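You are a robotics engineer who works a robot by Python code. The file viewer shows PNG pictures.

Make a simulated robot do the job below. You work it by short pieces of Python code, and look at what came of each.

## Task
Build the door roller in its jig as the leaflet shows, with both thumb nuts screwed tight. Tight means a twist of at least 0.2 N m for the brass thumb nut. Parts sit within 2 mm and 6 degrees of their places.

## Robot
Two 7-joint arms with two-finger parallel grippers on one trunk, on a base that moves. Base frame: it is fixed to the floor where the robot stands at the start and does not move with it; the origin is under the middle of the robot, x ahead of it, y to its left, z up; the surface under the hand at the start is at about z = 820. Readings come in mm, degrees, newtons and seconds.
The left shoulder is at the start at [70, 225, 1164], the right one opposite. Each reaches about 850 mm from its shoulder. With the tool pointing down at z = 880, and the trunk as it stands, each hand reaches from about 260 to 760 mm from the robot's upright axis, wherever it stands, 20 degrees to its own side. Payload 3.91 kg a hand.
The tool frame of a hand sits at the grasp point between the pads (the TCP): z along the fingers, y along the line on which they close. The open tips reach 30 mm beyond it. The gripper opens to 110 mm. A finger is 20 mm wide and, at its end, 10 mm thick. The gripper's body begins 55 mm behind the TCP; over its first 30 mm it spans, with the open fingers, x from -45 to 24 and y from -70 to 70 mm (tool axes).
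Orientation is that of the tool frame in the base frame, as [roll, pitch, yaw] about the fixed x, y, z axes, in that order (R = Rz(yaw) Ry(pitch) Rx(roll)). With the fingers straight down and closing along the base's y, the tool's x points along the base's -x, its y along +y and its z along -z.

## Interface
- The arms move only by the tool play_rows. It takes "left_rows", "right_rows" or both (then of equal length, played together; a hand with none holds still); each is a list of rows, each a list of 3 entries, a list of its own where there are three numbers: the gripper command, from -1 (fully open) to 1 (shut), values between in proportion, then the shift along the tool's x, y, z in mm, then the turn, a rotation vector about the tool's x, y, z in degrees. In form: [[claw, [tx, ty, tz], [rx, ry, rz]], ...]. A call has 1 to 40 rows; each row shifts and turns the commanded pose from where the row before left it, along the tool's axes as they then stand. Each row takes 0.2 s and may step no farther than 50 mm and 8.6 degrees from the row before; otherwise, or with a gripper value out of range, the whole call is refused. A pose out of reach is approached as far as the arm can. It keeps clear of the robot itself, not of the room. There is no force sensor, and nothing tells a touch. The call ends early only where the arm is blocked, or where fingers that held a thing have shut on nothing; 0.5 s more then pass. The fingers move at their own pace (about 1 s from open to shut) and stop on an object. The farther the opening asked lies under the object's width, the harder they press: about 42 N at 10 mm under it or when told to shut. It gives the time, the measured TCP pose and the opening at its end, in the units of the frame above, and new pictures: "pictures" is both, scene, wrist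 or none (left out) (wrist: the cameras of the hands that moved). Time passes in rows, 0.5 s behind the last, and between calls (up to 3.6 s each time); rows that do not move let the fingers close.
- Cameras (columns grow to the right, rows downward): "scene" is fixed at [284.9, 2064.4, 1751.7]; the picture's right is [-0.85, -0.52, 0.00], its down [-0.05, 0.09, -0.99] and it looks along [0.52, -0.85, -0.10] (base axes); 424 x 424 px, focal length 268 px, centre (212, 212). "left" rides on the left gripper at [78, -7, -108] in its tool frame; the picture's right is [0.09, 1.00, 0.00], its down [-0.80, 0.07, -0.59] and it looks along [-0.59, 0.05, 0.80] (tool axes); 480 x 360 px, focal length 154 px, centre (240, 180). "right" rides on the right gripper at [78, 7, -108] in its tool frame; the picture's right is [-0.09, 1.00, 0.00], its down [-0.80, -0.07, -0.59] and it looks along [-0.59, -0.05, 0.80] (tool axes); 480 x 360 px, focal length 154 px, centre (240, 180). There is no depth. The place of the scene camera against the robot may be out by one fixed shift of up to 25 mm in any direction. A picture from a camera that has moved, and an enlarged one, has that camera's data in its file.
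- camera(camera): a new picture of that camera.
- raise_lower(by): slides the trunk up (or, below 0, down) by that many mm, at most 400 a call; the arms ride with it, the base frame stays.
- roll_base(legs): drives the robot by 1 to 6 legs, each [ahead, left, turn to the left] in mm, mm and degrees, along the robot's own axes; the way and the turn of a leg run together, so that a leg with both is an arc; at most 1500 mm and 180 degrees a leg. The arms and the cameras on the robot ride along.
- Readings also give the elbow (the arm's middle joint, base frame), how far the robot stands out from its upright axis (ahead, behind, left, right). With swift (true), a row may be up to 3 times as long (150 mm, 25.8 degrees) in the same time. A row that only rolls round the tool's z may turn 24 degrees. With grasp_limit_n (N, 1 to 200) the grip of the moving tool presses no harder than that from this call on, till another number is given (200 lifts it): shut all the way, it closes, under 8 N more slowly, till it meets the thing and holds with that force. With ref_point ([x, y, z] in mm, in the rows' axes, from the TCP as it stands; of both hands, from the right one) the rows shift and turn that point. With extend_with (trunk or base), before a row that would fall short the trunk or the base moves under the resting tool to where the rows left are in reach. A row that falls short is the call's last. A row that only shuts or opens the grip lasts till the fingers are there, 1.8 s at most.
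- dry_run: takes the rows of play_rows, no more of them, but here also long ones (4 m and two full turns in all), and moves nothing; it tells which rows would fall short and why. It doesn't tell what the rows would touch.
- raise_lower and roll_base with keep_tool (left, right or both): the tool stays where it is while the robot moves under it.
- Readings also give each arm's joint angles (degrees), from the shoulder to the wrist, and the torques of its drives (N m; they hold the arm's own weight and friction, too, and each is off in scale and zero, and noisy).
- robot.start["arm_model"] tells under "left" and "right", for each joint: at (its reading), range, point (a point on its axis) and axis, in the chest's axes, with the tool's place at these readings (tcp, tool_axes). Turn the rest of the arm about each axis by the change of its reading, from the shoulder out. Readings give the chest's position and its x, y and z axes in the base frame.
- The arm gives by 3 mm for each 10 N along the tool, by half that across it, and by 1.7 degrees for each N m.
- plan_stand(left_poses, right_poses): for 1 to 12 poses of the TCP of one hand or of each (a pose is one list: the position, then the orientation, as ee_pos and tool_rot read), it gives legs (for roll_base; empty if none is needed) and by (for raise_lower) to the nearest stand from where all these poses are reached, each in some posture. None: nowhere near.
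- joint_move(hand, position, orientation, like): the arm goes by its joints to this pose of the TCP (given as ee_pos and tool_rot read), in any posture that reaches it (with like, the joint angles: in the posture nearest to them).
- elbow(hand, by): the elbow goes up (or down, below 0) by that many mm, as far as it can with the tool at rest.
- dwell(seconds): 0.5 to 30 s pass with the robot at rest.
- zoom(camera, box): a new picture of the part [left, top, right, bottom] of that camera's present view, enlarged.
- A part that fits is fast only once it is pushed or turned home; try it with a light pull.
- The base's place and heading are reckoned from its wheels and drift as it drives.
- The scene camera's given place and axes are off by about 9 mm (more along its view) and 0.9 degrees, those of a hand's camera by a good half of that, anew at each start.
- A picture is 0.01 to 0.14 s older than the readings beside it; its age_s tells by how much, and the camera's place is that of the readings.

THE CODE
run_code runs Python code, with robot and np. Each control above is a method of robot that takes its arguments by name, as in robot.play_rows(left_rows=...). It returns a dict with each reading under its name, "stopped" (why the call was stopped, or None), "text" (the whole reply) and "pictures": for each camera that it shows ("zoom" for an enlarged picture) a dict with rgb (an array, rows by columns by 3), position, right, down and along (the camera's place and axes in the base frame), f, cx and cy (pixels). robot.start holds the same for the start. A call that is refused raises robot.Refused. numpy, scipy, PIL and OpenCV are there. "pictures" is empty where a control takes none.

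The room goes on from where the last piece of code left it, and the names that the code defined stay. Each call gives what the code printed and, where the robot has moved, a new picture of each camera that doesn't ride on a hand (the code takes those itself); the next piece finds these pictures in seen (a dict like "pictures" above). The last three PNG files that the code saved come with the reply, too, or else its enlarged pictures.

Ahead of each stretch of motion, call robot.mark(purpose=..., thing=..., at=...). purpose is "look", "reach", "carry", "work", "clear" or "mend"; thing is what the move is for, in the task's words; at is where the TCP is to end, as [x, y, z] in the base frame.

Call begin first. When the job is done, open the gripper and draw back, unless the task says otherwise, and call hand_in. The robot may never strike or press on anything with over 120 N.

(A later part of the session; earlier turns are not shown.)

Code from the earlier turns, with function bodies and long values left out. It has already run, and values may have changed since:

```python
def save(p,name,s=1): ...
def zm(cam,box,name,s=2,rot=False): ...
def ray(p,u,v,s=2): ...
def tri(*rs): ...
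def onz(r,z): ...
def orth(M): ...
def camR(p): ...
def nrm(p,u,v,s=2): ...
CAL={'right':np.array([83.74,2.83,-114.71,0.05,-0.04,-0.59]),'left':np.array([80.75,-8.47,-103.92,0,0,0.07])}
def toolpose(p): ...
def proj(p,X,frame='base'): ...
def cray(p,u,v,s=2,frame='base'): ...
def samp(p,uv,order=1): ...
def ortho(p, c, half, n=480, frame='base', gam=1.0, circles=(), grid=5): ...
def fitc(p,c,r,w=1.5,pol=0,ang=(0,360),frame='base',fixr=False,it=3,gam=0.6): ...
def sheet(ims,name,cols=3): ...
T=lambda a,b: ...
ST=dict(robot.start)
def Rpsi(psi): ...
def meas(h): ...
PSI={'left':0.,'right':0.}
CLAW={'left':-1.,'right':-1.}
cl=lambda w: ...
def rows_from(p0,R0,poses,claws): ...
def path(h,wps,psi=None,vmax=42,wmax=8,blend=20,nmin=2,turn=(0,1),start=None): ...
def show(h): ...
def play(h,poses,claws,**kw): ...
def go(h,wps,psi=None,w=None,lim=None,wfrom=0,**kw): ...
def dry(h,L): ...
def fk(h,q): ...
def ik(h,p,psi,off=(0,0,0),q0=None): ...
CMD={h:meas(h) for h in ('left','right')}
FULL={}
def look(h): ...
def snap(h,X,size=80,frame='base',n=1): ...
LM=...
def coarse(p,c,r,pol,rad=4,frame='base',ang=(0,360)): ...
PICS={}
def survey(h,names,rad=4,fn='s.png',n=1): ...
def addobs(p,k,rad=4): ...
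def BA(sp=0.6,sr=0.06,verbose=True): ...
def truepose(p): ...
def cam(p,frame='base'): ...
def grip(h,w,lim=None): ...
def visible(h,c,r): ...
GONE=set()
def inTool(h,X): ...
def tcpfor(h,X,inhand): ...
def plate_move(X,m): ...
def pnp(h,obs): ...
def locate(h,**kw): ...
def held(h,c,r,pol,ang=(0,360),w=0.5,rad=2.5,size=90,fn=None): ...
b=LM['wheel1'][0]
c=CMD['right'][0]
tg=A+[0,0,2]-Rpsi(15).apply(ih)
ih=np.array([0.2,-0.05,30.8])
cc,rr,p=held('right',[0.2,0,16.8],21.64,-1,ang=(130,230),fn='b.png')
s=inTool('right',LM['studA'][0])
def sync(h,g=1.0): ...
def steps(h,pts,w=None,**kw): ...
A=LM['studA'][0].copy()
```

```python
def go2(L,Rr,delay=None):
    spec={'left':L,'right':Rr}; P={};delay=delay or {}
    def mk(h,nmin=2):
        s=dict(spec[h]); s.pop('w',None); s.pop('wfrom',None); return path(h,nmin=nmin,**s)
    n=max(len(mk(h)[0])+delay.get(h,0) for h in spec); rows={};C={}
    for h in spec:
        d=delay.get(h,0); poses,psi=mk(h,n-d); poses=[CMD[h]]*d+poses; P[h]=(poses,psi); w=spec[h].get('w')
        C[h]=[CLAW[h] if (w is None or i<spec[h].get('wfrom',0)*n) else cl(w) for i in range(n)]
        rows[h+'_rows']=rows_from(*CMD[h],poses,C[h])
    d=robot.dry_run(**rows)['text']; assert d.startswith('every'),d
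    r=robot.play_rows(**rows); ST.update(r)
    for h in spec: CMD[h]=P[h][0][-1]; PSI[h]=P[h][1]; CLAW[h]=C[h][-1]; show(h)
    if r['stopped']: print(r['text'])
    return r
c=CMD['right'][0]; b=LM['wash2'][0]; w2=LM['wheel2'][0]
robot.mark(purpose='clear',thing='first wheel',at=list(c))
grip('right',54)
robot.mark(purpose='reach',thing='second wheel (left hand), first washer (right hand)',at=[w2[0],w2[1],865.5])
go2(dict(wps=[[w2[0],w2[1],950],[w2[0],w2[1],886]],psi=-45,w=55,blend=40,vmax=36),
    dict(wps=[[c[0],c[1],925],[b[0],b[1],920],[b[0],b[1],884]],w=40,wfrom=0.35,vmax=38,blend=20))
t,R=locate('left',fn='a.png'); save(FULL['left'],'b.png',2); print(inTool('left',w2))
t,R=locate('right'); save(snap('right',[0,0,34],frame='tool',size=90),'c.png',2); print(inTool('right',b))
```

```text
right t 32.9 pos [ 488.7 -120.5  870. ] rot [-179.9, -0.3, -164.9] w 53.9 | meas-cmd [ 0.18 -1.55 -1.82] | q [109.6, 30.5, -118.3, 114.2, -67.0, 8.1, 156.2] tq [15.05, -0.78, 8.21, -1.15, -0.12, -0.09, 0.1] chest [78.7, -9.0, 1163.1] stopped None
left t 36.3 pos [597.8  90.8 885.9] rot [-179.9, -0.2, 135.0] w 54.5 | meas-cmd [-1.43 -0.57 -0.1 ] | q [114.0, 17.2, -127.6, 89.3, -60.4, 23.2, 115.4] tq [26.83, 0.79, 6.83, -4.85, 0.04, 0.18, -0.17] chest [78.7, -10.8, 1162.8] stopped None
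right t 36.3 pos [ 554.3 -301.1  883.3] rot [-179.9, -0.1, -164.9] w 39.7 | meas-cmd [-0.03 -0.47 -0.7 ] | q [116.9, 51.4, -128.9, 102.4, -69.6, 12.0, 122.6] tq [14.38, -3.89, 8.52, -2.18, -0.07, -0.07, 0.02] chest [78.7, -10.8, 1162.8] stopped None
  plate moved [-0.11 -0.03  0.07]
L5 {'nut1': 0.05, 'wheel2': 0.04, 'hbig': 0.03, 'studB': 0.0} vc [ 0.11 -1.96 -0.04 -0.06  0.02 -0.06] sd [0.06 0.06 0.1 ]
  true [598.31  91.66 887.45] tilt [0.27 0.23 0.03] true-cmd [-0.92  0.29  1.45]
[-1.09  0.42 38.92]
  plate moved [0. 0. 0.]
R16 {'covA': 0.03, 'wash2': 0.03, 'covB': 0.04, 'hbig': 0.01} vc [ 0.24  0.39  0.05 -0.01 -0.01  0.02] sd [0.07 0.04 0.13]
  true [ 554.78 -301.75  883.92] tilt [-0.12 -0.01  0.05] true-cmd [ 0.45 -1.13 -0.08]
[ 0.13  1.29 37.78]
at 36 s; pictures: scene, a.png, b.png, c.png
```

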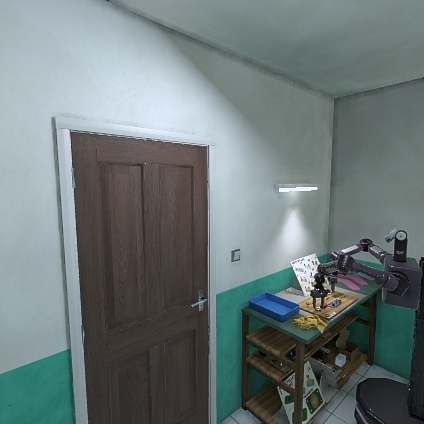

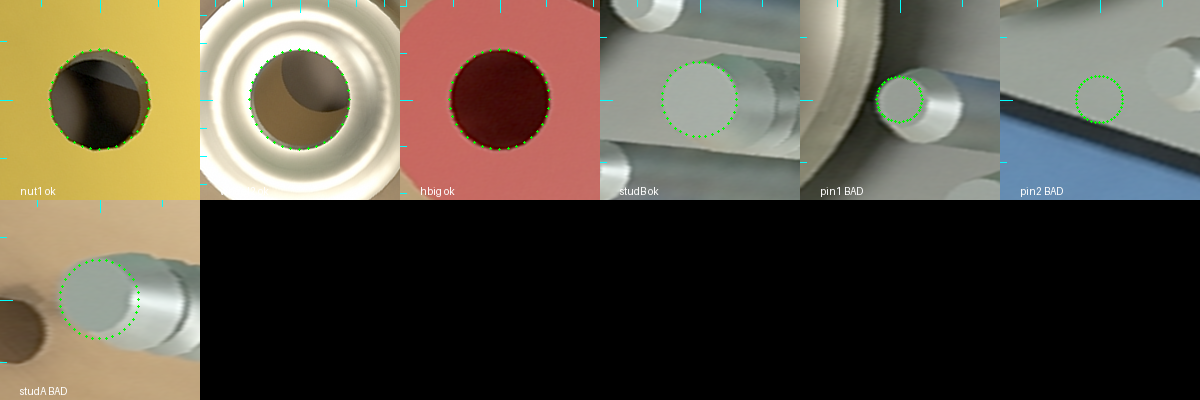

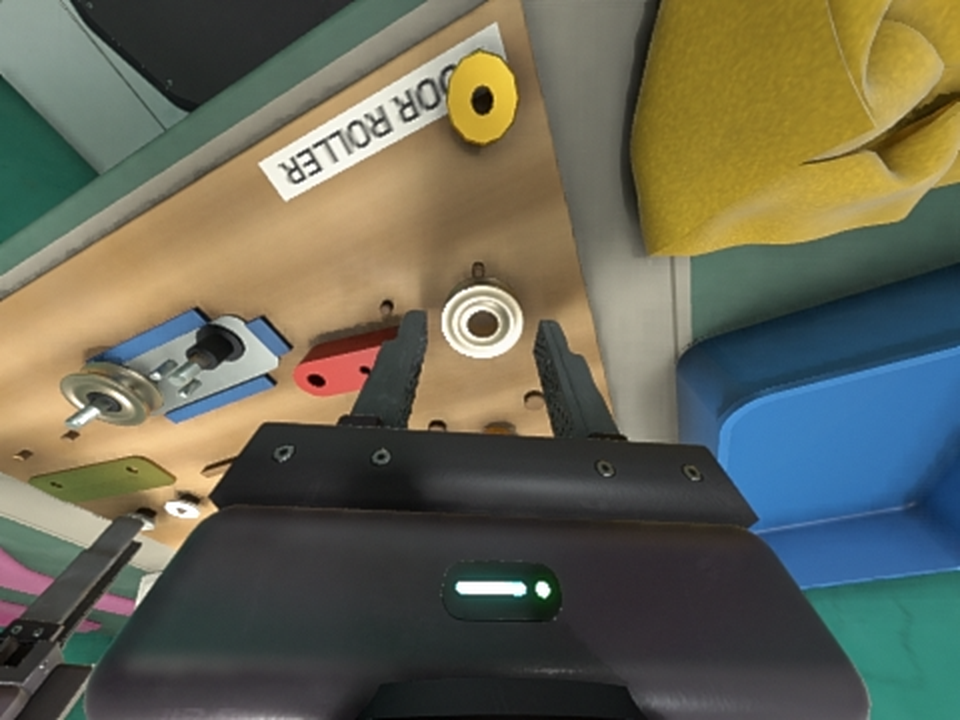

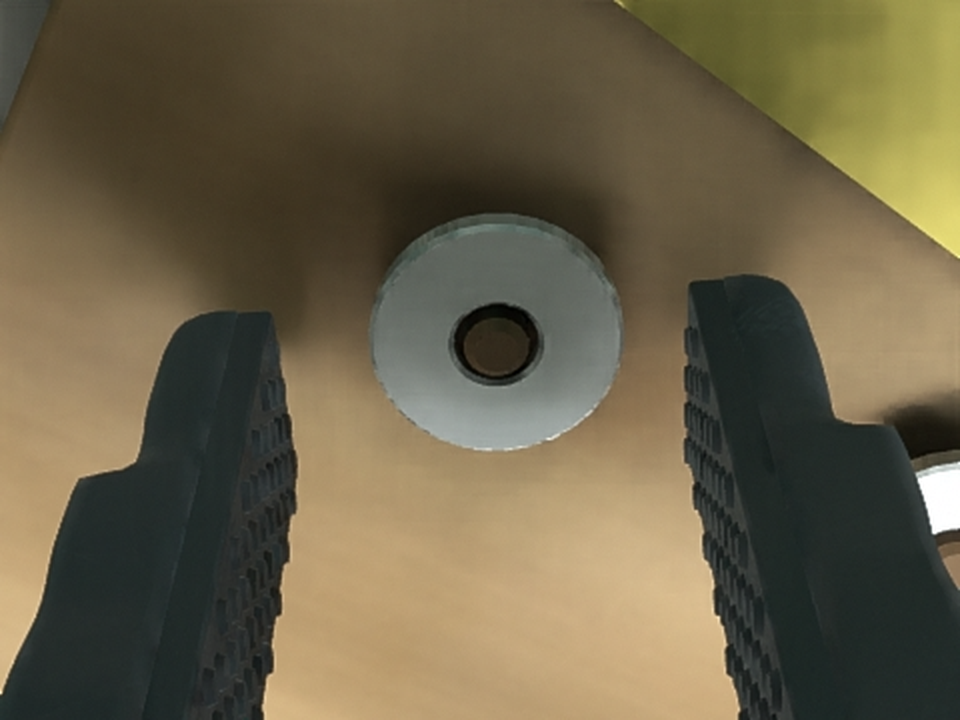

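```python
sync('left'); b=LM['wheel2'][0]
go('left',[tcpfor('left',b,[0,0,17.0])],vmax=10)
grip('left',0,25); GONE.add('wheel2')
t,R=locate('left',skip=['studA','pin1','pin2']); ih=inTool('left',b); print(ih)
cc,rr,p=held('left',[ih[0],0,ih[2]],8.93,1,fn='a.png'); held('left',cc,21.64,-1,ang=(130,230))
assert 40<ST['left_width']<45
ih=cc+[0,0,14]; B=LM['studB'][0]; sync('left',0.5); c=CMD['left'][0]
tg=B+[0,0,2]-Rpsi(-45).apply(ih)
robot.mark(purpose='carry',thing='second wheel onto the left bush',at=[tg[0],tg[1],871.5])
go('left',[[c[0],c[1],922],[tg[0],tg[1],922],tg,tg-[0,0,16]],vmax=26,blend=20)
t,R=locate('left',fn='c.png')
cc,rr,p=held('left',cc,21.64,-1,ang=(130,230),fn='b.png'); print('stud',inTool('left',LM['studB'][0]))
```

```text
left t 37.6 pos [599.4  90.6 864.3] rot [-179.9, -0.2, 135.0] w 54.5 | meas-cmd [ 0.1  -0.69 -1.23] | q [110.4, 17.3, -126.8, 87.8, -60.4, 20.5, 114.5] tq [26.27, 0.86, 6.98, -4.11, -0.02, -0.08, -0.18] chest [78.7, -10.8, 1162.9] stopped None
left t 38.7 pos [599.8  90.2 864.2] rot [179.9, 0.0, 135.0] w 42.4 | meas-cmd [ 0.5  -1.09 -1.33] | q [110.4, 17.6, -126.7, 88.0, -60.2, 20.1, 114.6] tq [25.39, 0.9, 6.57, -2.33, -0.08, 0.36, -0.09] chest [79.0, -11.1, 1162.9] stopped None
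  plate moved [-0.03 -0.05  0.01]
L6 {'nut1': 0.01, 'h1': 0.02, 'hbig': 0.01, 'studB': 0.0} vc [ 0.63 -0.89  1.54  0.01 -0.    0.06] sd [0.04 0.06 0.11]
  true [599.79  91.35 865.7 ] tilt [-0.06 -0.1   0.03] true-cmd [0.5  0.06 0.17]
[ 0.45 -0.39 17.17]
  held [ 0.35  0.04 17.17] r 8.935 e 0.017 by size [ 0.39  0.04 17.11]
  held [ 0.32 -0.02 17.17] r 21.607 e 0.020 by size [ 0.19 -0.01 17.36]
left t 41.6 pos [512.6 -40.8 890. ] rot [179.9, -0.1, 135.0] w 42.4 | meas-cmd [-1.06 -1.59 -0.81] | q [110.7, 4.0, -115.1, 94.7, -64.9, 18.6, 135.2] tq [25.17, 3.22, 7.76, -3.46, 0.08, 0.04, -0.11] chest [77.7, -11.9, 1163.2] stopped None
  plate moved [ 0.2  -0.01  0.03]
L7 {'studB': 0.0, 'hbig': 0.02, 'studA': 0.0, 'h1': 0.02, 'h2': 0.02} vc [-0.2  -1.46  0.8   0.01 -0.02 -0.05] sd [0.15 0.08 0.11]
  true [512.96 -40.54 891.07] tilt [0.11 0.13 0.1 ] true-cmd [-0.69 -1.33  0.26]
  held [ 0.42 -0.   17.17] r 21.692 e 0.018 by size [ 0.61 -0.02 16.87]
stud [ 0.62  1.6  17.43]
at 42 s; pictures: scene, a.png, c.png, b.png
```

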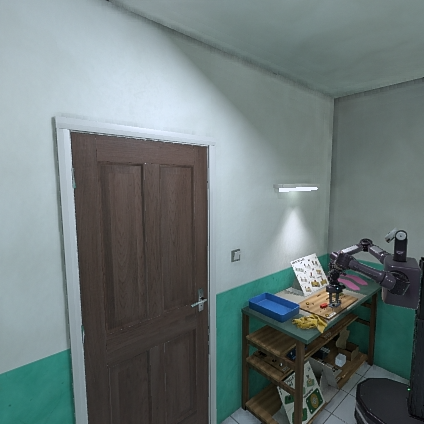

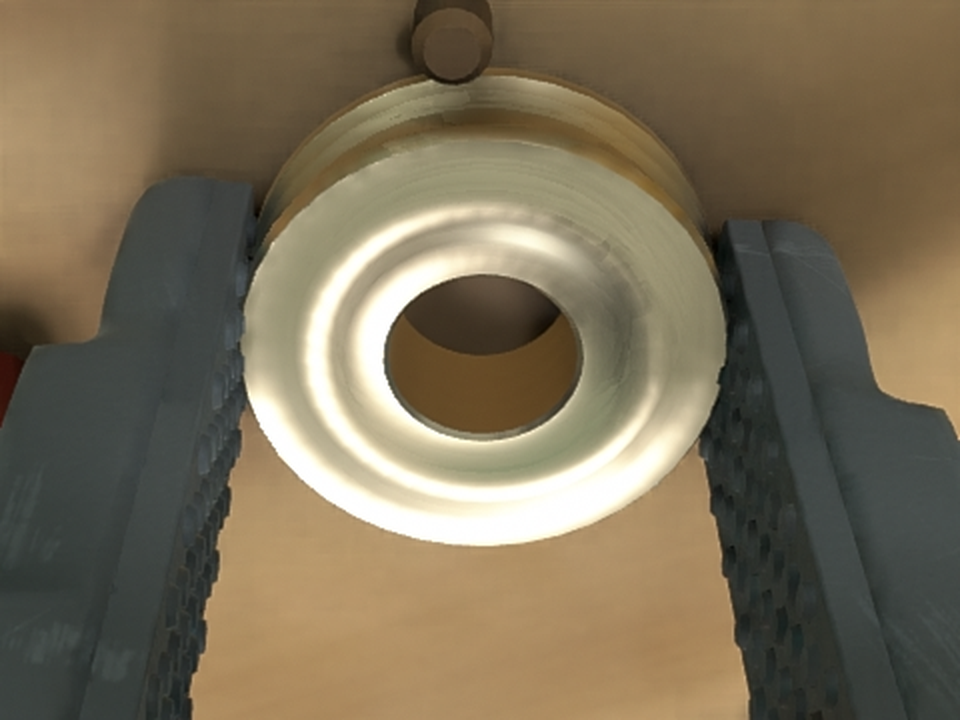

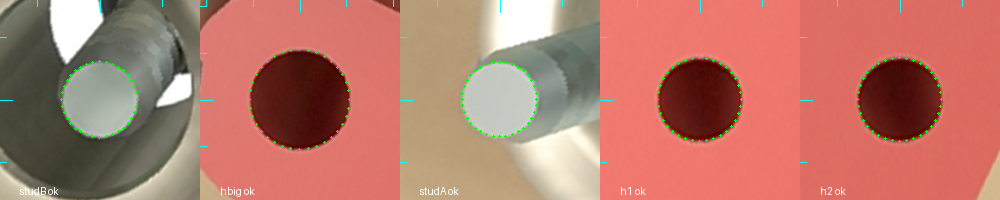

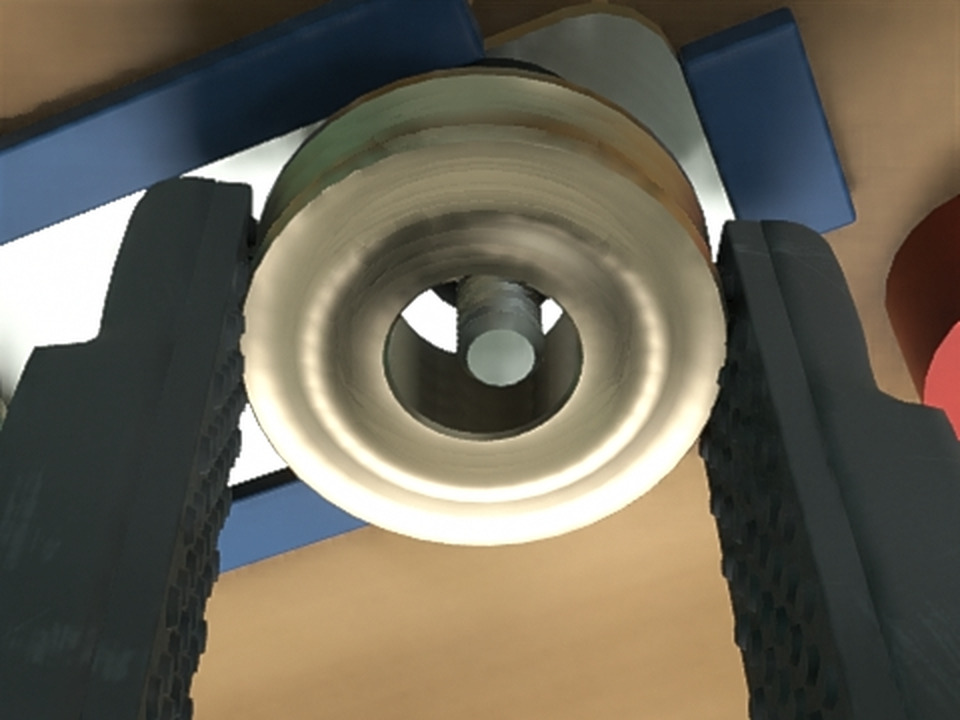

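```python
sync('left',0.6); B=LM['studB'][0].copy(); ih=np.array([0.35,0,31.15])
steps('left',[tcpfor('left',B-[0,0,d],ih) for d in (15,16.4,17)])
t,R=locate('left',skip=['pin1','pin2']); s=inTool('left',LM['studB'][0]); print(s)
assert np.linalg.norm(s[:2]-ih[:2])<1.1
sync('left',0.7); B=LM['studB'][0].copy()
steps('left',[tcpfor('left',B-[0,0,d],ih) for d in (17.7,19,21.5,25,29,31.5,32.7)])
t,R=locate('left',skip=['pin1','pin2'])
save(snap('left',[0.2,0,16.8],frame='tool',size=90),'b.png',2); print('flange top in tool',inTool('left',LM['studB'][0]-[0,0,33]))
p=PICS[('R16','wash2')]; b=LM['wash2'][0]
print(fitc(p,b,4.9,0.3,1),fitc(p,b,13.5,0.3,-1))
for dz in (2,2.5,3): print(dz,fitc(p,b-[0,0,dz],14,0.6,-1,ang=(140,250),fixr=True))
sheet([ortho(PICS[('R1','h1')],[573,17,854.8],45,600),ortho(PICS[('L1','h1')],[573,17,854.8],45,600)],'a.png')
```

```text
left t 42.6 pos [512.8 -39.3 887.2] rot [179.9, -0.1, 135.0] w 42.4 | meas-cmd [-1.14 -0.06 -0.59] | q [110.4, 4.1, -115.4, 94.6, -64.7, 18.3, 135.0] tq [24.63, 2.44, 7.9, -3.96, 0.07, -0.02, -0.11] chest [77.8, -11.8, 1163.2] stopped None
  plate moved [-0.06 -0.01 -0.03]
L8 {'studB': 0.01, 'studA': 0.01, 'h1': 0.01, 'h2': 0.02} vc [-0.68 -1.67  0.06 -0.04  0.02  0.  ] sd [0.2  0.1  0.14]
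  true [513.57 -38.93 888.02] tilt [0.12 0.12 0.05] true-cmd [-0.36  0.31  0.22]
[-0.06 -0.01 14.37]
left t 44.4 pos [513.8 -38.8 871.7] rot [179.9, -0.1, 135.0] w 42.4 | meas-cmd [-0.09  0.47 -0.39] | q [108.5, 3.6, -116.4, 93.8, -63.7, 16.6, 134.8] tq [25.28, 3.29, 7.85, -3.03, -0.02, 0.14, -0.16] chest [77.8, -11.8, 1163.2] stopped None
  plate moved [0. 0. 0.]
L9 {'h1': 0.0, 'h2': 0.0} vc [-0.25 -0.03  0.07  0.   -0.    0.  ] sd [0.5  0.11 0.49]
  true [513.81 -39.26 871.79] tilt [0.03 0.14 0.02] true-cmd [-0.09  0.01 -0.3 ]
flange top in tool [ 0.31  0.1  31.15]
(array([ 554.66, -300.6 ,  846.14]), np.float64(5.022526802649362), 0.05058479478841882) (array([ 554.3 , -300.64,  846.14]), np.float64(13.493292615636033), 0.03390099196126162)
2 (array([ 554.6 , -300.56,  844.14]), 14, 0.05223941826879486)
2.5 (array([ 554.82, -300.51,  843.64]), 14, 0.05835933920908776)
3 (array([ 555.03, -300.46,  843.14]), 14, 0.055691989752942206)
at 44 s; pictures: scene, b.png, a.png
```

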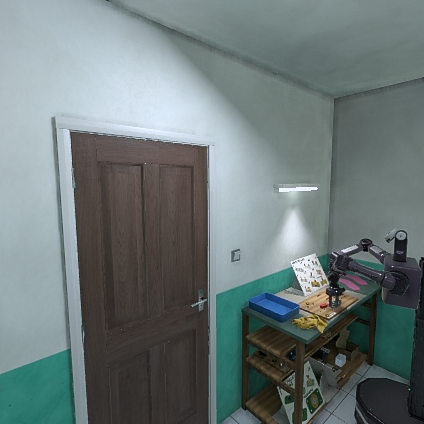

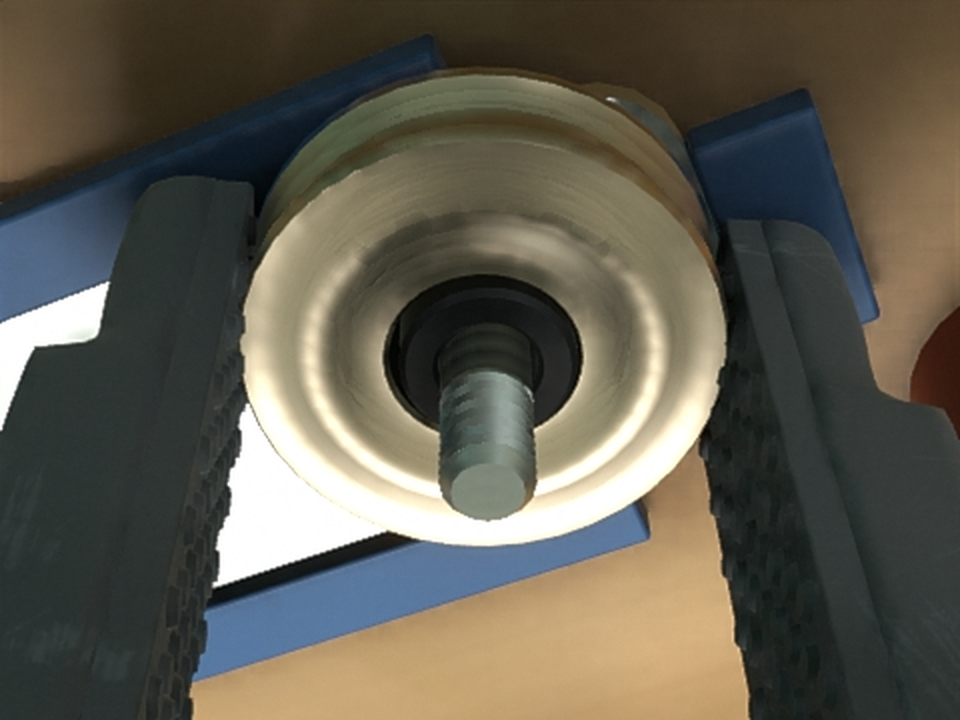

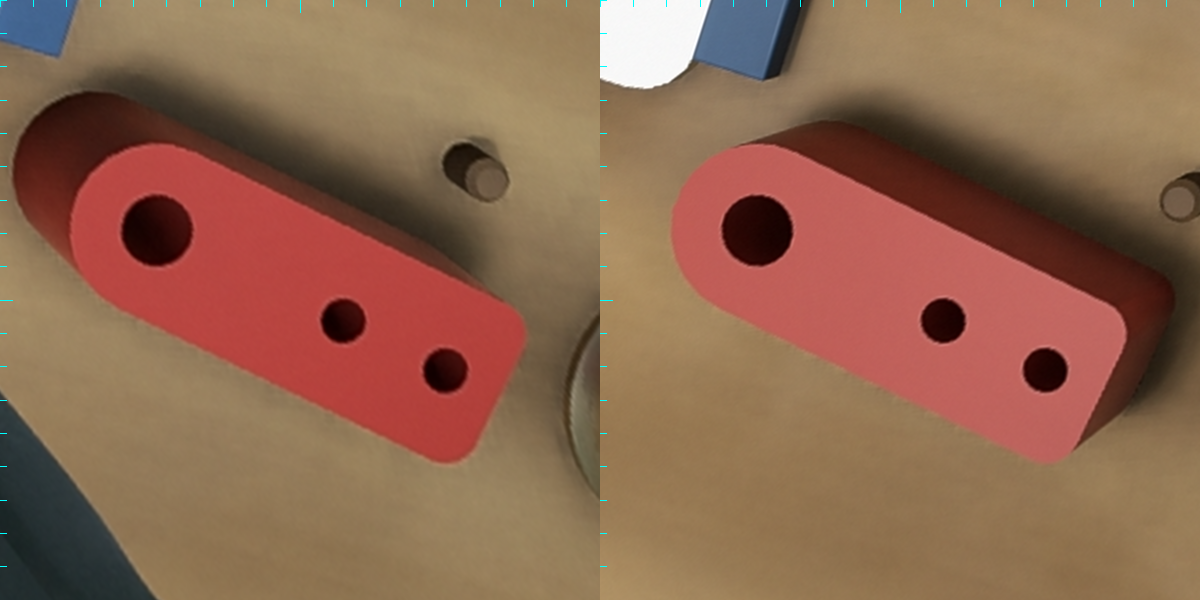

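```python
def ang(v): return np.degrees(np.arctan2(v[1],v[0]))
def unit(v): v=np.array(v,float); v[2]=0; return v/np.linalg.norm(v)
hd=unit(LM['hbig'][0]-LM['h2'][0]); HG=LM['h2'][0]+32*hd; psiH=ang(hd)
ud=unit(np.cross(LM['studB'][0]-LM['studA'][0],[0,0,1])); HP=LM['pin1'][0]+32*ud; psiP=ang(ud)
print(HG,psiH,HP,psiP,ang(LM['pin2'][0]-LM['pin1'][0]))
dry('left',[(514,-39,925,-45),(600,130,950,-100),(*HG[:2],890,psiH),(*HG[:2],870,psiH),(*HG[:2],925,psiH),(*HP[:2],925,psiP),(*HP[:2],873,psiP),(*HP[:2],873,psiP+4)])
print(ik('left',np.r_[HP[:2],880],psiP))
dry('left',[(514,-39,925,-45),(600,130,950,-100),(690,32,920,-45),(690,32,866,-45)])
```

```text
[569.59  10.   854.79] -115.86871016521064 [530.52 -88.38 851.6 ] -17.47366350607988 -17.46999269389006
every row is in reach
(array([ 106.01,   -4.7 , -112.91,   81.24,  -68.22,   19.34,  158.89]), np.float64(0.0008013764240794856))
every row is in reach
at 44 s; pictures: scene
```

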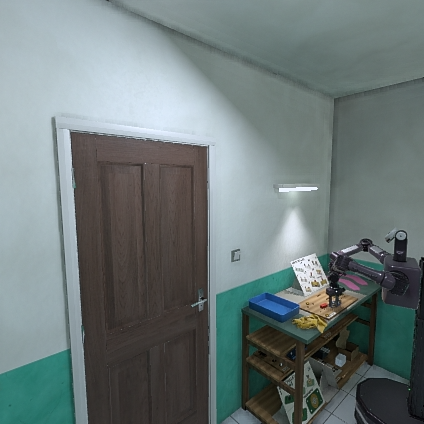

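```python
c=CMD['left'][0]; b=LM['wash2'][0]
robot.mark(purpose='clear',thing='second wheel',at=[600,160,940])
grip('left',54)
go('left',[[c[0],c[1],930],[600,160,940]],psi=psiH,w=40,wfrom=0.4,vmax=36,turn=(0.22,1))
t,R=locate('right',skip=['pin1','pin2']); sync('right',0.7)
robot.mark(purpose='reach',thing='first washer',at=[b[0],b[1],872])
go('right',[tcpfor('right',b,[0,0,26])],vmax=8)
t,R=locate('right',skip=['pin1','pin2']); ih=inTool('right',b); print(ih)
assert 24.5<ih[2]<27 and abs(ih[1])<1.3
grip('right',0,15); GONE.add('wash2')
cc,rr,p=held('right',[ih[0],0,ih[2]],13.5,-1,ang=(120,240,-60,60),w=0.35,fn='a.png'); held('right',cc,4.95,1,w=0.3,rad=0.5)
t,R=locate('left',skip=['pin1','pin2']); save(FULL['left'],'b.png',2)
```

```text
left t 45.1 pos [513.6 -38.6 872.1] rot [179.9, -0.1, 135.0] w 54.1 | meas-cmd [-0.29  0.67  0.01] | q [108.5, 3.6, -116.3, 93.8, -63.8, 16.7, 134.7] tq [23.95, 1.93, 7.37, -3.78, -0.01, 0.11, -0.09] chest [77.6, -11.8, 1163.3] stopped None
left t 48.5 pos [598.8 160.2 938.5] rot [-179.7, 0.0, 63.9] w 39.2 | meas-cmd [-1.2  0.2 -1.5] | q [121.7, 27.6, -129.0, 93.8, -65.1, 26.2, 36.1] tq [26.29, -1.89, 6.83, -5.16, 0.09, 0.17, -0.16] chest [79.2, -11.5, 1165.0] stopped None
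  plate moved [-0.08  0.23 -0.11]
R17 {'covA': 0.03, 'wash2': 0.04, 'covB': 0.03, 'studA': 0.02, 'hbig': 0.01} vc [ 0.3   0.43 -0.06 -0.01 -0.03  0.02] sd [0.07 0.04 0.13]
  true [ 554.71 -301.51  883.79] tilt [-0.12 -0.01  0.05] true-cmd [ 0.38 -0.89 -0.21]
right t 49.2 pos [ 555.1 -301.1  871.1] rot [-179.8, -0.2, -164.9] w 39.7 | meas-cmd [ 0.78 -0.53 -1.04] | q [114.9, 51.1, -129.1, 101.7, -68.1, 10.9, 122.5] tq [14.94, -3.18, 8.66, -1.79, -0.08, -0.11, 0.06] chest [79.3, -11.5, 1165.0] stopped None
  plate moved [0. 0. 0.]
R18 {'covA': 0.01, 'wash2': 0.03, 'covB': 0.02} vc [ 0.8  -0.13 -0.1  -0.03 -0.01  0.04] sd [0.06 0.05 0.12]
  true [ 555.31 -301.15  871.59] tilt [-0.2  -0.03  0.02] true-cmd [ 0.98 -0.58 -0.54]
[ 0.8   0.85 25.45]
right t 51.0 pos [ 555.3 -299.8  871.9] rot [179.9, -0.4, -165.0] w 26.8 | meas-cmd [ 0.98  0.77 -0.24] | q [114.8, 50.9, -129.0, 101.4, -68.3, 11.4, 122.4] tq [14.35, -3.59, 8.59, -2.1, -0.16, 0.02, -0.01] chest [79.2, -11.5, 1165.0] stopped None
  held [ 1.17 -0.04 25.45] r 13.540 e 0.034 by size [ 1.41 -0.02 25.03]
  held [ 0.76 -0.05 25.45] r 4.969 e 0.081 by size [ 1.07 -0.03 24.92]
  plate moved [0. 0. 0.]
L10 {'nut1': 0.02, 'h2': 0.02, 'h1': 0.0} vc [-0.24 -0.13  1.91 -0.04 -0.01 -0.05] sd [0.17 0.11 0.19]
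  true [599.47 160.64 939.98] tilt [-0.04  0.12 -0.06] true-cmd [-0.53  0.64 -0.02]
at 51 s; pictures: scene, a.png, b.png
```

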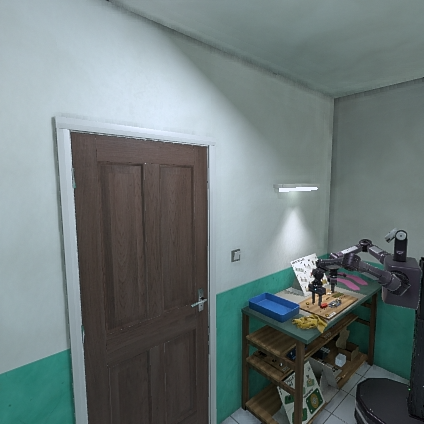

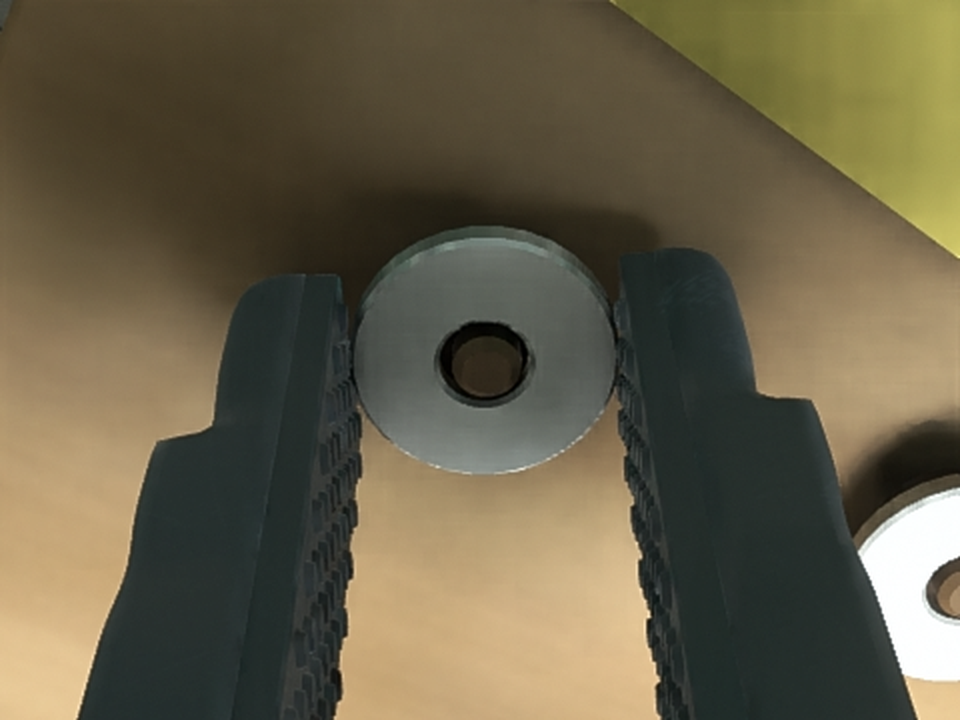

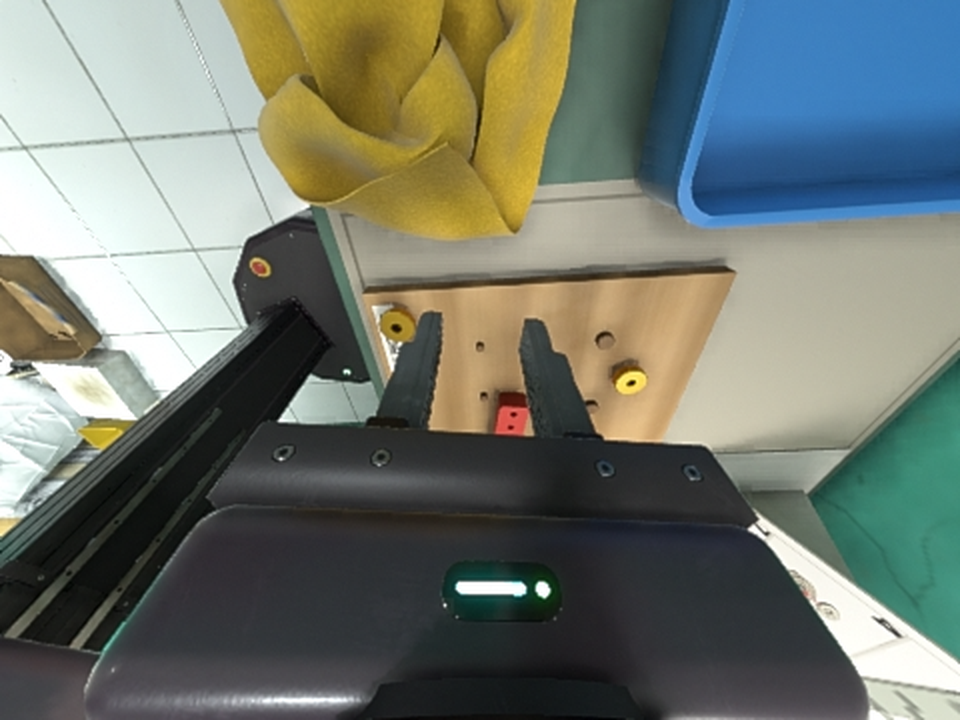

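```python
n2=onz(cray(FULL['left'],630,382),LM['nut1'][0][2]); pn=snap('left',n2,n=2); cc,rr,e=fitc(pn,coarse(pn,n2,4.17,1),4.17,0.5,1); print('nut2',cc,rr,e); LM['nut2']=[cc,4.17,1]
save(pn,'a.png',2)
ih=np.array([1.15,0,27.4]); A=LM['studA'][0]; c=CMD['right'][0]
tg=A+[0,0,2.5]-Rpsi(15).apply(ih)
robot.mark(purpose='carry',thing='first washer onto the right stud',at=[tg[0],tg[1],885.3])
go('right',[[c[0],c[1],922],[tg[0],tg[1],922],tg],vmax=30,blend=20)
t,R=locate('right',skip=['studA'],fn='c.png')
cc,rr,p=held('right',ih-[0,0,2],13.5,-1,ang=(120,240,-60,60),w=0.35,rad=0.5,fn='b.png'); print('stud',inTool('right',LM['studA'][0]))
```

```text
nut2 [686.19  32.21 847.82] 4.167988172046448 0.03421066509726334
right t 54.3 pos [ 489.  -119.2  902.5] rot [179.9, 0.0, -165.2] w 26.8 | meas-cmd [-0.26 -0.53 -1.02] | q [113.1, 31.8, -115.6, 115.7, -69.8, 11.8, 156.7] tq [14.26, 0.0, 8.29, -2.13, -0.05, -0.05, 0.03] chest [77.9, -8.8, 1163.8] stopped None
  plate moved [-0.05 -0.06  0.02]
R19 {'studB': 0.0, 'covB': 0.01, 'covA': 0.0, 'wash1': 0.01, 'nut1': 0.01} vc [ 0.35 -0.57 -0.53 -0.08 -0.01  0.07] sd [0.08 0.1  0.07]
  true [ 489.64 -119.65  903.62] tilt [ 0.12 -0.01 -0.06] true-cmd [ 0.37 -0.98  0.1 ]
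  held [ 1.03  0.28 25.4 ] r 13.505 e 0.158 by size [ 1.06  0.28 25.34]
stud [ 1.33  0.93 30.  ]
at 54 s; pictures: scene, a.png, c.png, b.png
```

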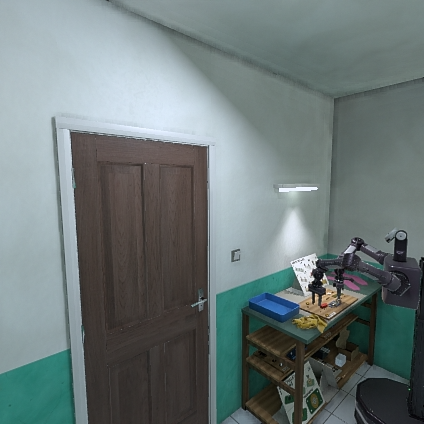

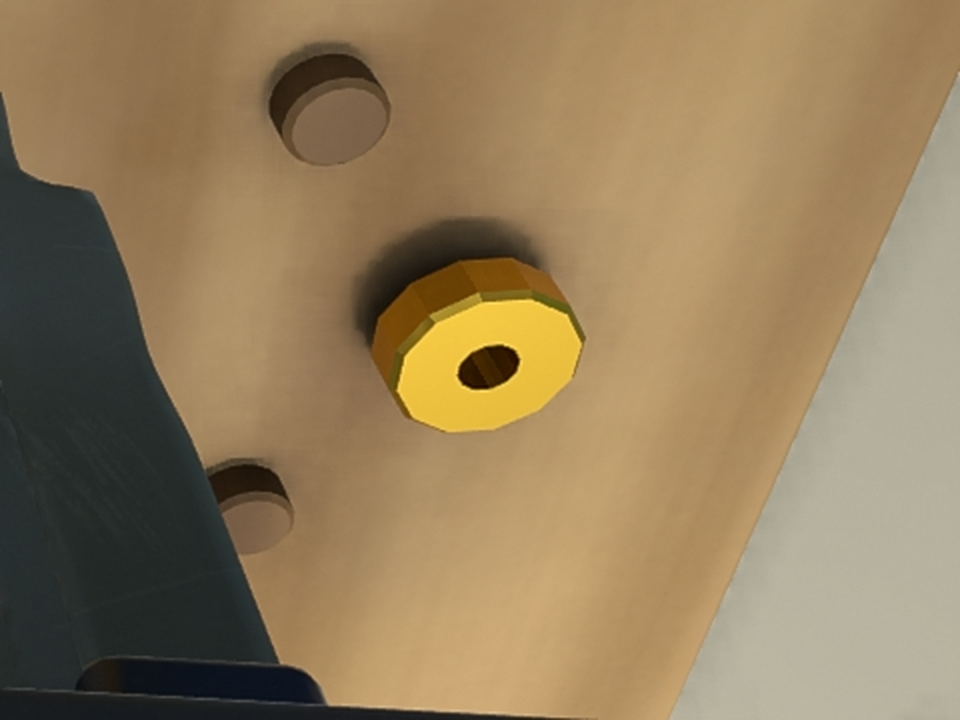

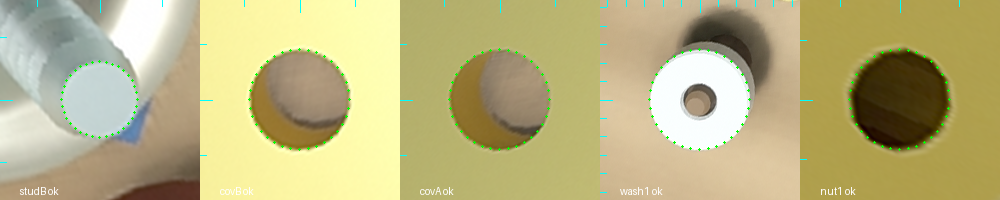

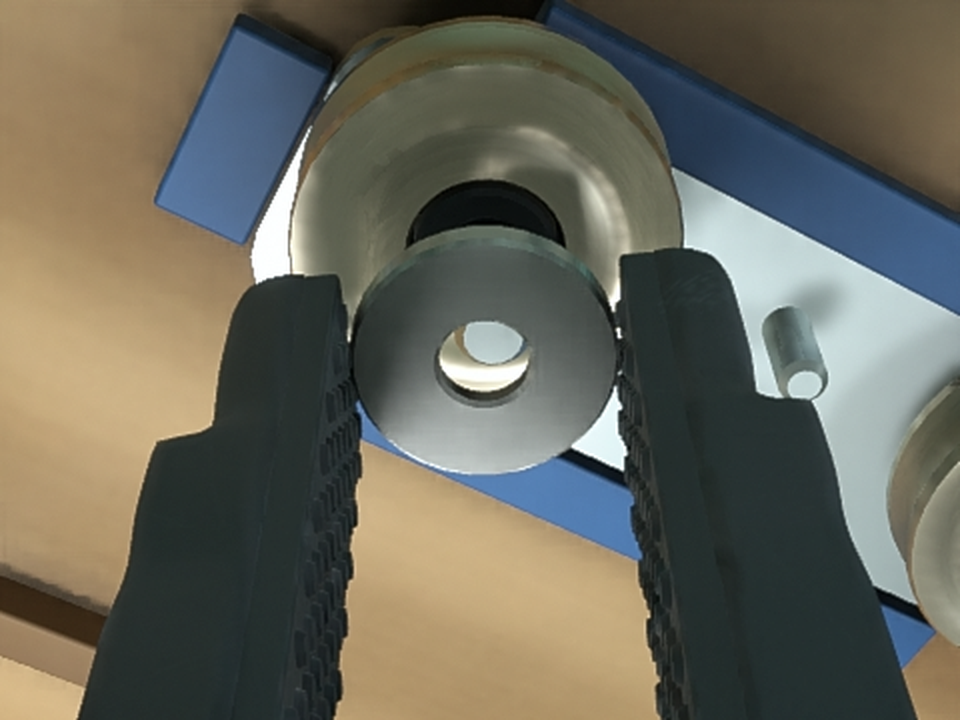

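```python
sync('right',0.7); A=LM['studA'][0].copy()
steps('right',[tcpfor('right',A-[0,0,d],ih) for d in (-1.6,-0.8,0.3,2,5,9,13,15.3)])
t,R=locate('right',skip=['pin1','pin2'])
save(snap('right',ih,frame='tool',size=90),'b.png',2); print('bush top in tool',inTool('right',LM['studA'][0]-[0,0,18]))
```

```text
right t 56.2 pos [ 489.  -119.9  884.3] rot [179.9, 0.0, -165.1] w 26.8 | meas-cmd [-0.22 -1.1  -1.42] | q [110.7, 31.2, -116.6, 114.9, -68.6, 9.4, 156.5] tq [13.67, -0.27, 7.57, -1.64, -0.11, -0.18, 0.1] chest [77.8, -8.7, 1163.9] stopped None
  plate moved [ 0.01 -0.04  0.02]
R20 {'studA': 0.0, 'covB': 0.01, 'covA': 0.01, 'wash1': 0.01, 'nut1': 0.01} vc [ 1.01 -0.74  1.17 -0.07  0.01  0.11] sd [0.07 0.1  0.06]
  true [ 489.29 -118.68  885.4 ] tilt [ 0.09  0.02 -0.03] true-cmd [ 0.07  0.12 -0.32]
bush top in tool [ 1.22 -0.14 29.78]
at 56 s; pictures: scene, b.png
```

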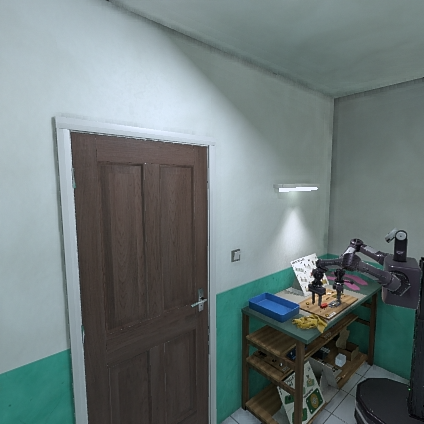

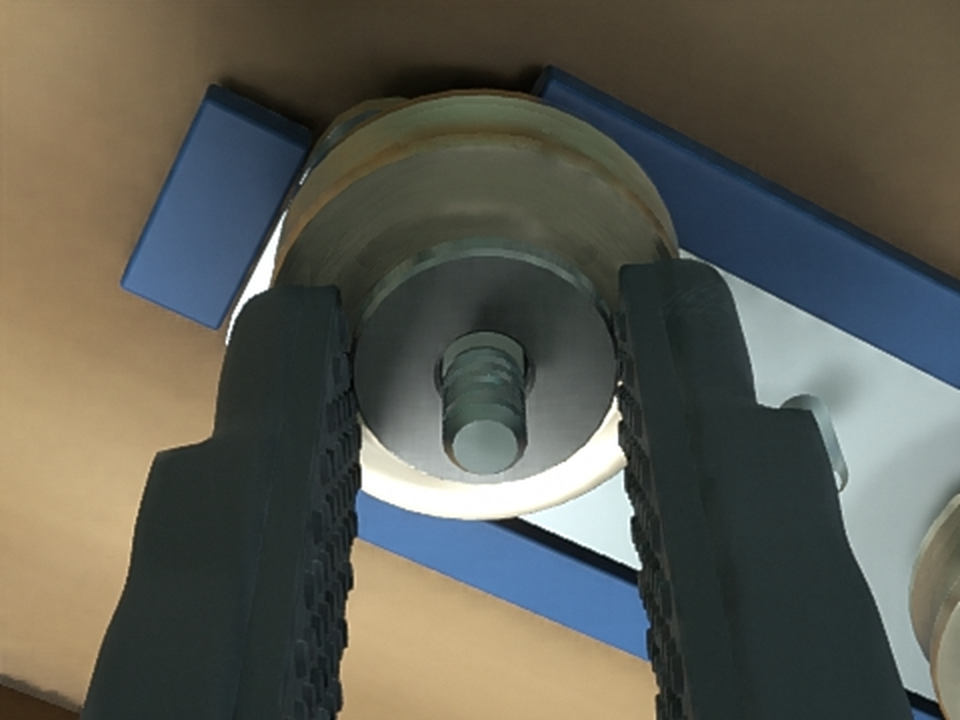

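```python
c=CMD['right'][0]; b=LM['wash1'][0]
robot.mark(purpose='clear',thing='first washer',at=list(c))
grip('right',40)
look('right'); save(snap('right',ih,frame='tool',size=90),'c.png',2)
robot.mark(purpose='reach',thing='second washer',at=[b[0],b[1],872.3])
go('right',[[c[0],c[1],922],[b[0]-.5,b[1]+.5,918],[b[0]-.5,b[1]+.5,872.8]],vmax=34,blend=18)
t,R=locate('right',skip=['pin1','pin2']); ih=inTool('right',b); print(ih)
assert 24.5<ih[2]<27.2 and abs(ih[1])<1.3
grip('right',0,15); GONE.add('wash1')
cc,rr,p=held('right',[ih[0],0,ih[2]],13.5,-1,ang=(120,240,-60,60),w=0.35,fn='a.png'); held('right',cc,4.95,1,w=0.3,rad=0.5)
```

```text
right t 57.1 pos [ 488.8 -119.6  884.3] rot [-180.0, 0.0, -165.1] w 39.9 | meas-cmd [-0.42 -0.8  -1.42] | q [110.7, 31.1, -116.6, 114.9, -68.6, 9.4, 156.6] tq [14.46, 0.07, 7.46, -1.71, -0.16, -0.08, 0.0] chest [77.8, -8.7, 1163.8] stopped None
right t 59.5 pos [ 573.1 -240.9  873.4] rot [179.9, 0.0, -165.2] w 39.9 | meas-cmd [1.2  1.99 0.6 ] | q [111.8, 41.7, -125.3, 98.8, -67.3, 12.7, 129.9] tq [15.53, -2.08, 8.65, -2.2, -0.03, -0.13, 0.0] chest [78.0, -9.3, 1163.9] stopped None
  plate moved [-0.03  0.03 -0.03]
R22 {'covB': 0.01, 'covA': 0.0, 'wash1': 0.01, 'studA': 0.0, 'hbig': 0.0, 'h1': 0.01} vc [-0.46 -0.57  0.24  0.03 -0.   -0.05] sd [0.05 0.04 0.09]
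  true [ 572.92 -241.23  873.34] tilt [ 0.09 -0.07 -0.04] true-cmd [1.03 1.66 0.54]
[ 1.11 -1.99 27.22]
Traceback (most recent call last):
  File "code39", line 9, in <module>
    assert 24.5<ih[2]<27.2 and abs(ih[1])<1.3
           ^^^^^^^^^^^^^^^^^^^^^^^^^^^^^^^^^^
AssertionError
at 60 s; pictures: scene, c.png
```

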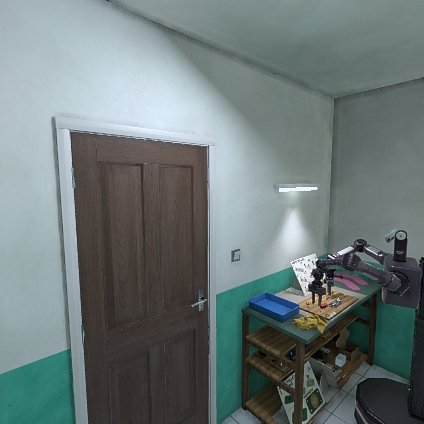

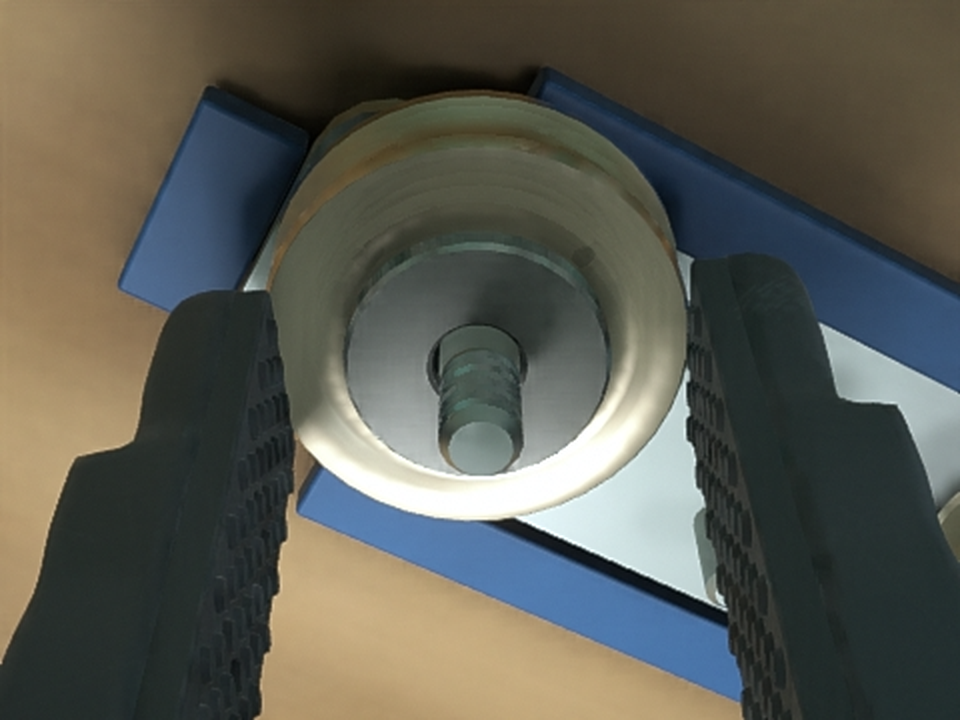

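```python
sync('right',0.8)
steps('right',[tcpfor('right',b,[0.5,0,25.8])])
t,R=locate('right',skip=['pin1','pin2']); ih=inTool('right',b); print(ih)
assert 24.5<ih[2]<27.2 and abs(ih[1])<1.3
grip('right',0,15); GONE.add('wash1')
cc,rr,p=held('right',[ih[0],0,ih[2]],13.5,-1,ang=(120,240,-60,60),w=0.35,fn='a.png'); held('right',cc,4.95,1,w=0.3,rad=0.5)
assert 25<ST['right_width']<28.5 and abs(rr-13.5)<0.2
ih=cc+[0,0,2]; B=LM['studB'][0]; c=CMD['right'][0]
tg=B+[0,0,2.8]-Rpsi(15).apply(ih)
robot.mark(purpose='carry',thing='second washer onto the left stud',at=[tg[0],tg[1],885.3])
go('right',[[c[0],c[1],924],[tg[0],tg[1],924],tg],vmax=30,blend=20)
t,R=locate('right',skip=['studB'],fn='c.png')
cc,rr,p=held('right',ih-[0,0,2],13.5,-1,ang=(120,240,-60,60),w=0.35,rad=0.5,fn='b.png'); print('stud',inTool('right',LM['studB'][0]))
```

```text
right t 60.7 pos [ 572.  -242.5  871.3] rot [179.9, 0.0, -165.2] w 39.9 | meas-cmd [-0.85  0.8  -0.62] | q [111.6, 41.9, -125.3, 98.9, -67.1, 12.4, 129.8] tq [16.78, -1.56, 8.54, -1.83, -0.18, -0.13, 0.09] chest [78.1, -9.3, 1163.9] stopped None
  plate moved [ 0.01  0.04 -0.  ]
R23 {'covB': 0.01, 'covA': 0.01, 'wash1': 0.01, 'studA': 0.0, 'hbig': 0.01, 'h1': 0.0} vc [-1.44 -1.   -0.62  0.   -0.02  0.07] sd [0.05 0.04 0.09]
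  true [ 572.32 -242.65  871.26] tilt [ 0.11 -0.06 -0.06] true-cmd [-0.53  0.65 -0.67]
[ 0.15 -0.77 25.13]
right t 62.5 pos [ 572.8 -242.5  872.1] rot [-180.0, -0.2, -165.1] w 26.6 | meas-cmd [-0.05  0.8   0.18] | q [111.6, 41.7, -125.2, 98.6, -67.4, 12.5, 129.7] tq [15.34, -2.45, 7.98, -1.36, -0.3, 0.0, 0.08] chest [77.9, -9.3, 1163.9] stopped None
  held [ 1.7  -0.02 25.13] r 13.460 e 0.039 by size [ 1.46 -0.04 25.55]
  held [ 1.36 -0.22 25.13] r 4.894 e 0.054 by size [ 0.42 -0.27 26.75]
right t 66.0 pos [513.6 -37.4 902.2] rot [-180.0, -0.2, -165.1] w 26.2 | meas-cmd [-1.55  0.92 -1.38] | q [109.8, 16.3, -112.2, 102.4, -70.1, 14.9, 160.2] tq [15.7, 1.61, 8.6, -2.26, -0.06, -0.12, -0.01] chest [78.1, -8.3, 1163.4] stopped None
  plate moved [ 0.06 -0.19  0.07]
R24 {'studA': 0.02, 'pin1': 0.02, 'pin2': 0.01, 'covB': 0.01, 'nut1': 0.01} vc [ 0.4  -0.62  0.29 -0.01 -0.   -0.08] sd [0.08 0.23 0.06]
  true [513.99 -39.44 902.68] tilt [-0.1   0.13 -0.07] true-cmd [-1.15 -1.12 -0.9 ]
  held [ 1.81 -0.29 25.13] r 13.487 e 0.171 by size [ 1.73 -0.3  25.27]
stud [ 0.26  0.62 29.04]
at 66 s; pictures: scene, a.png, c.png, b.png
```

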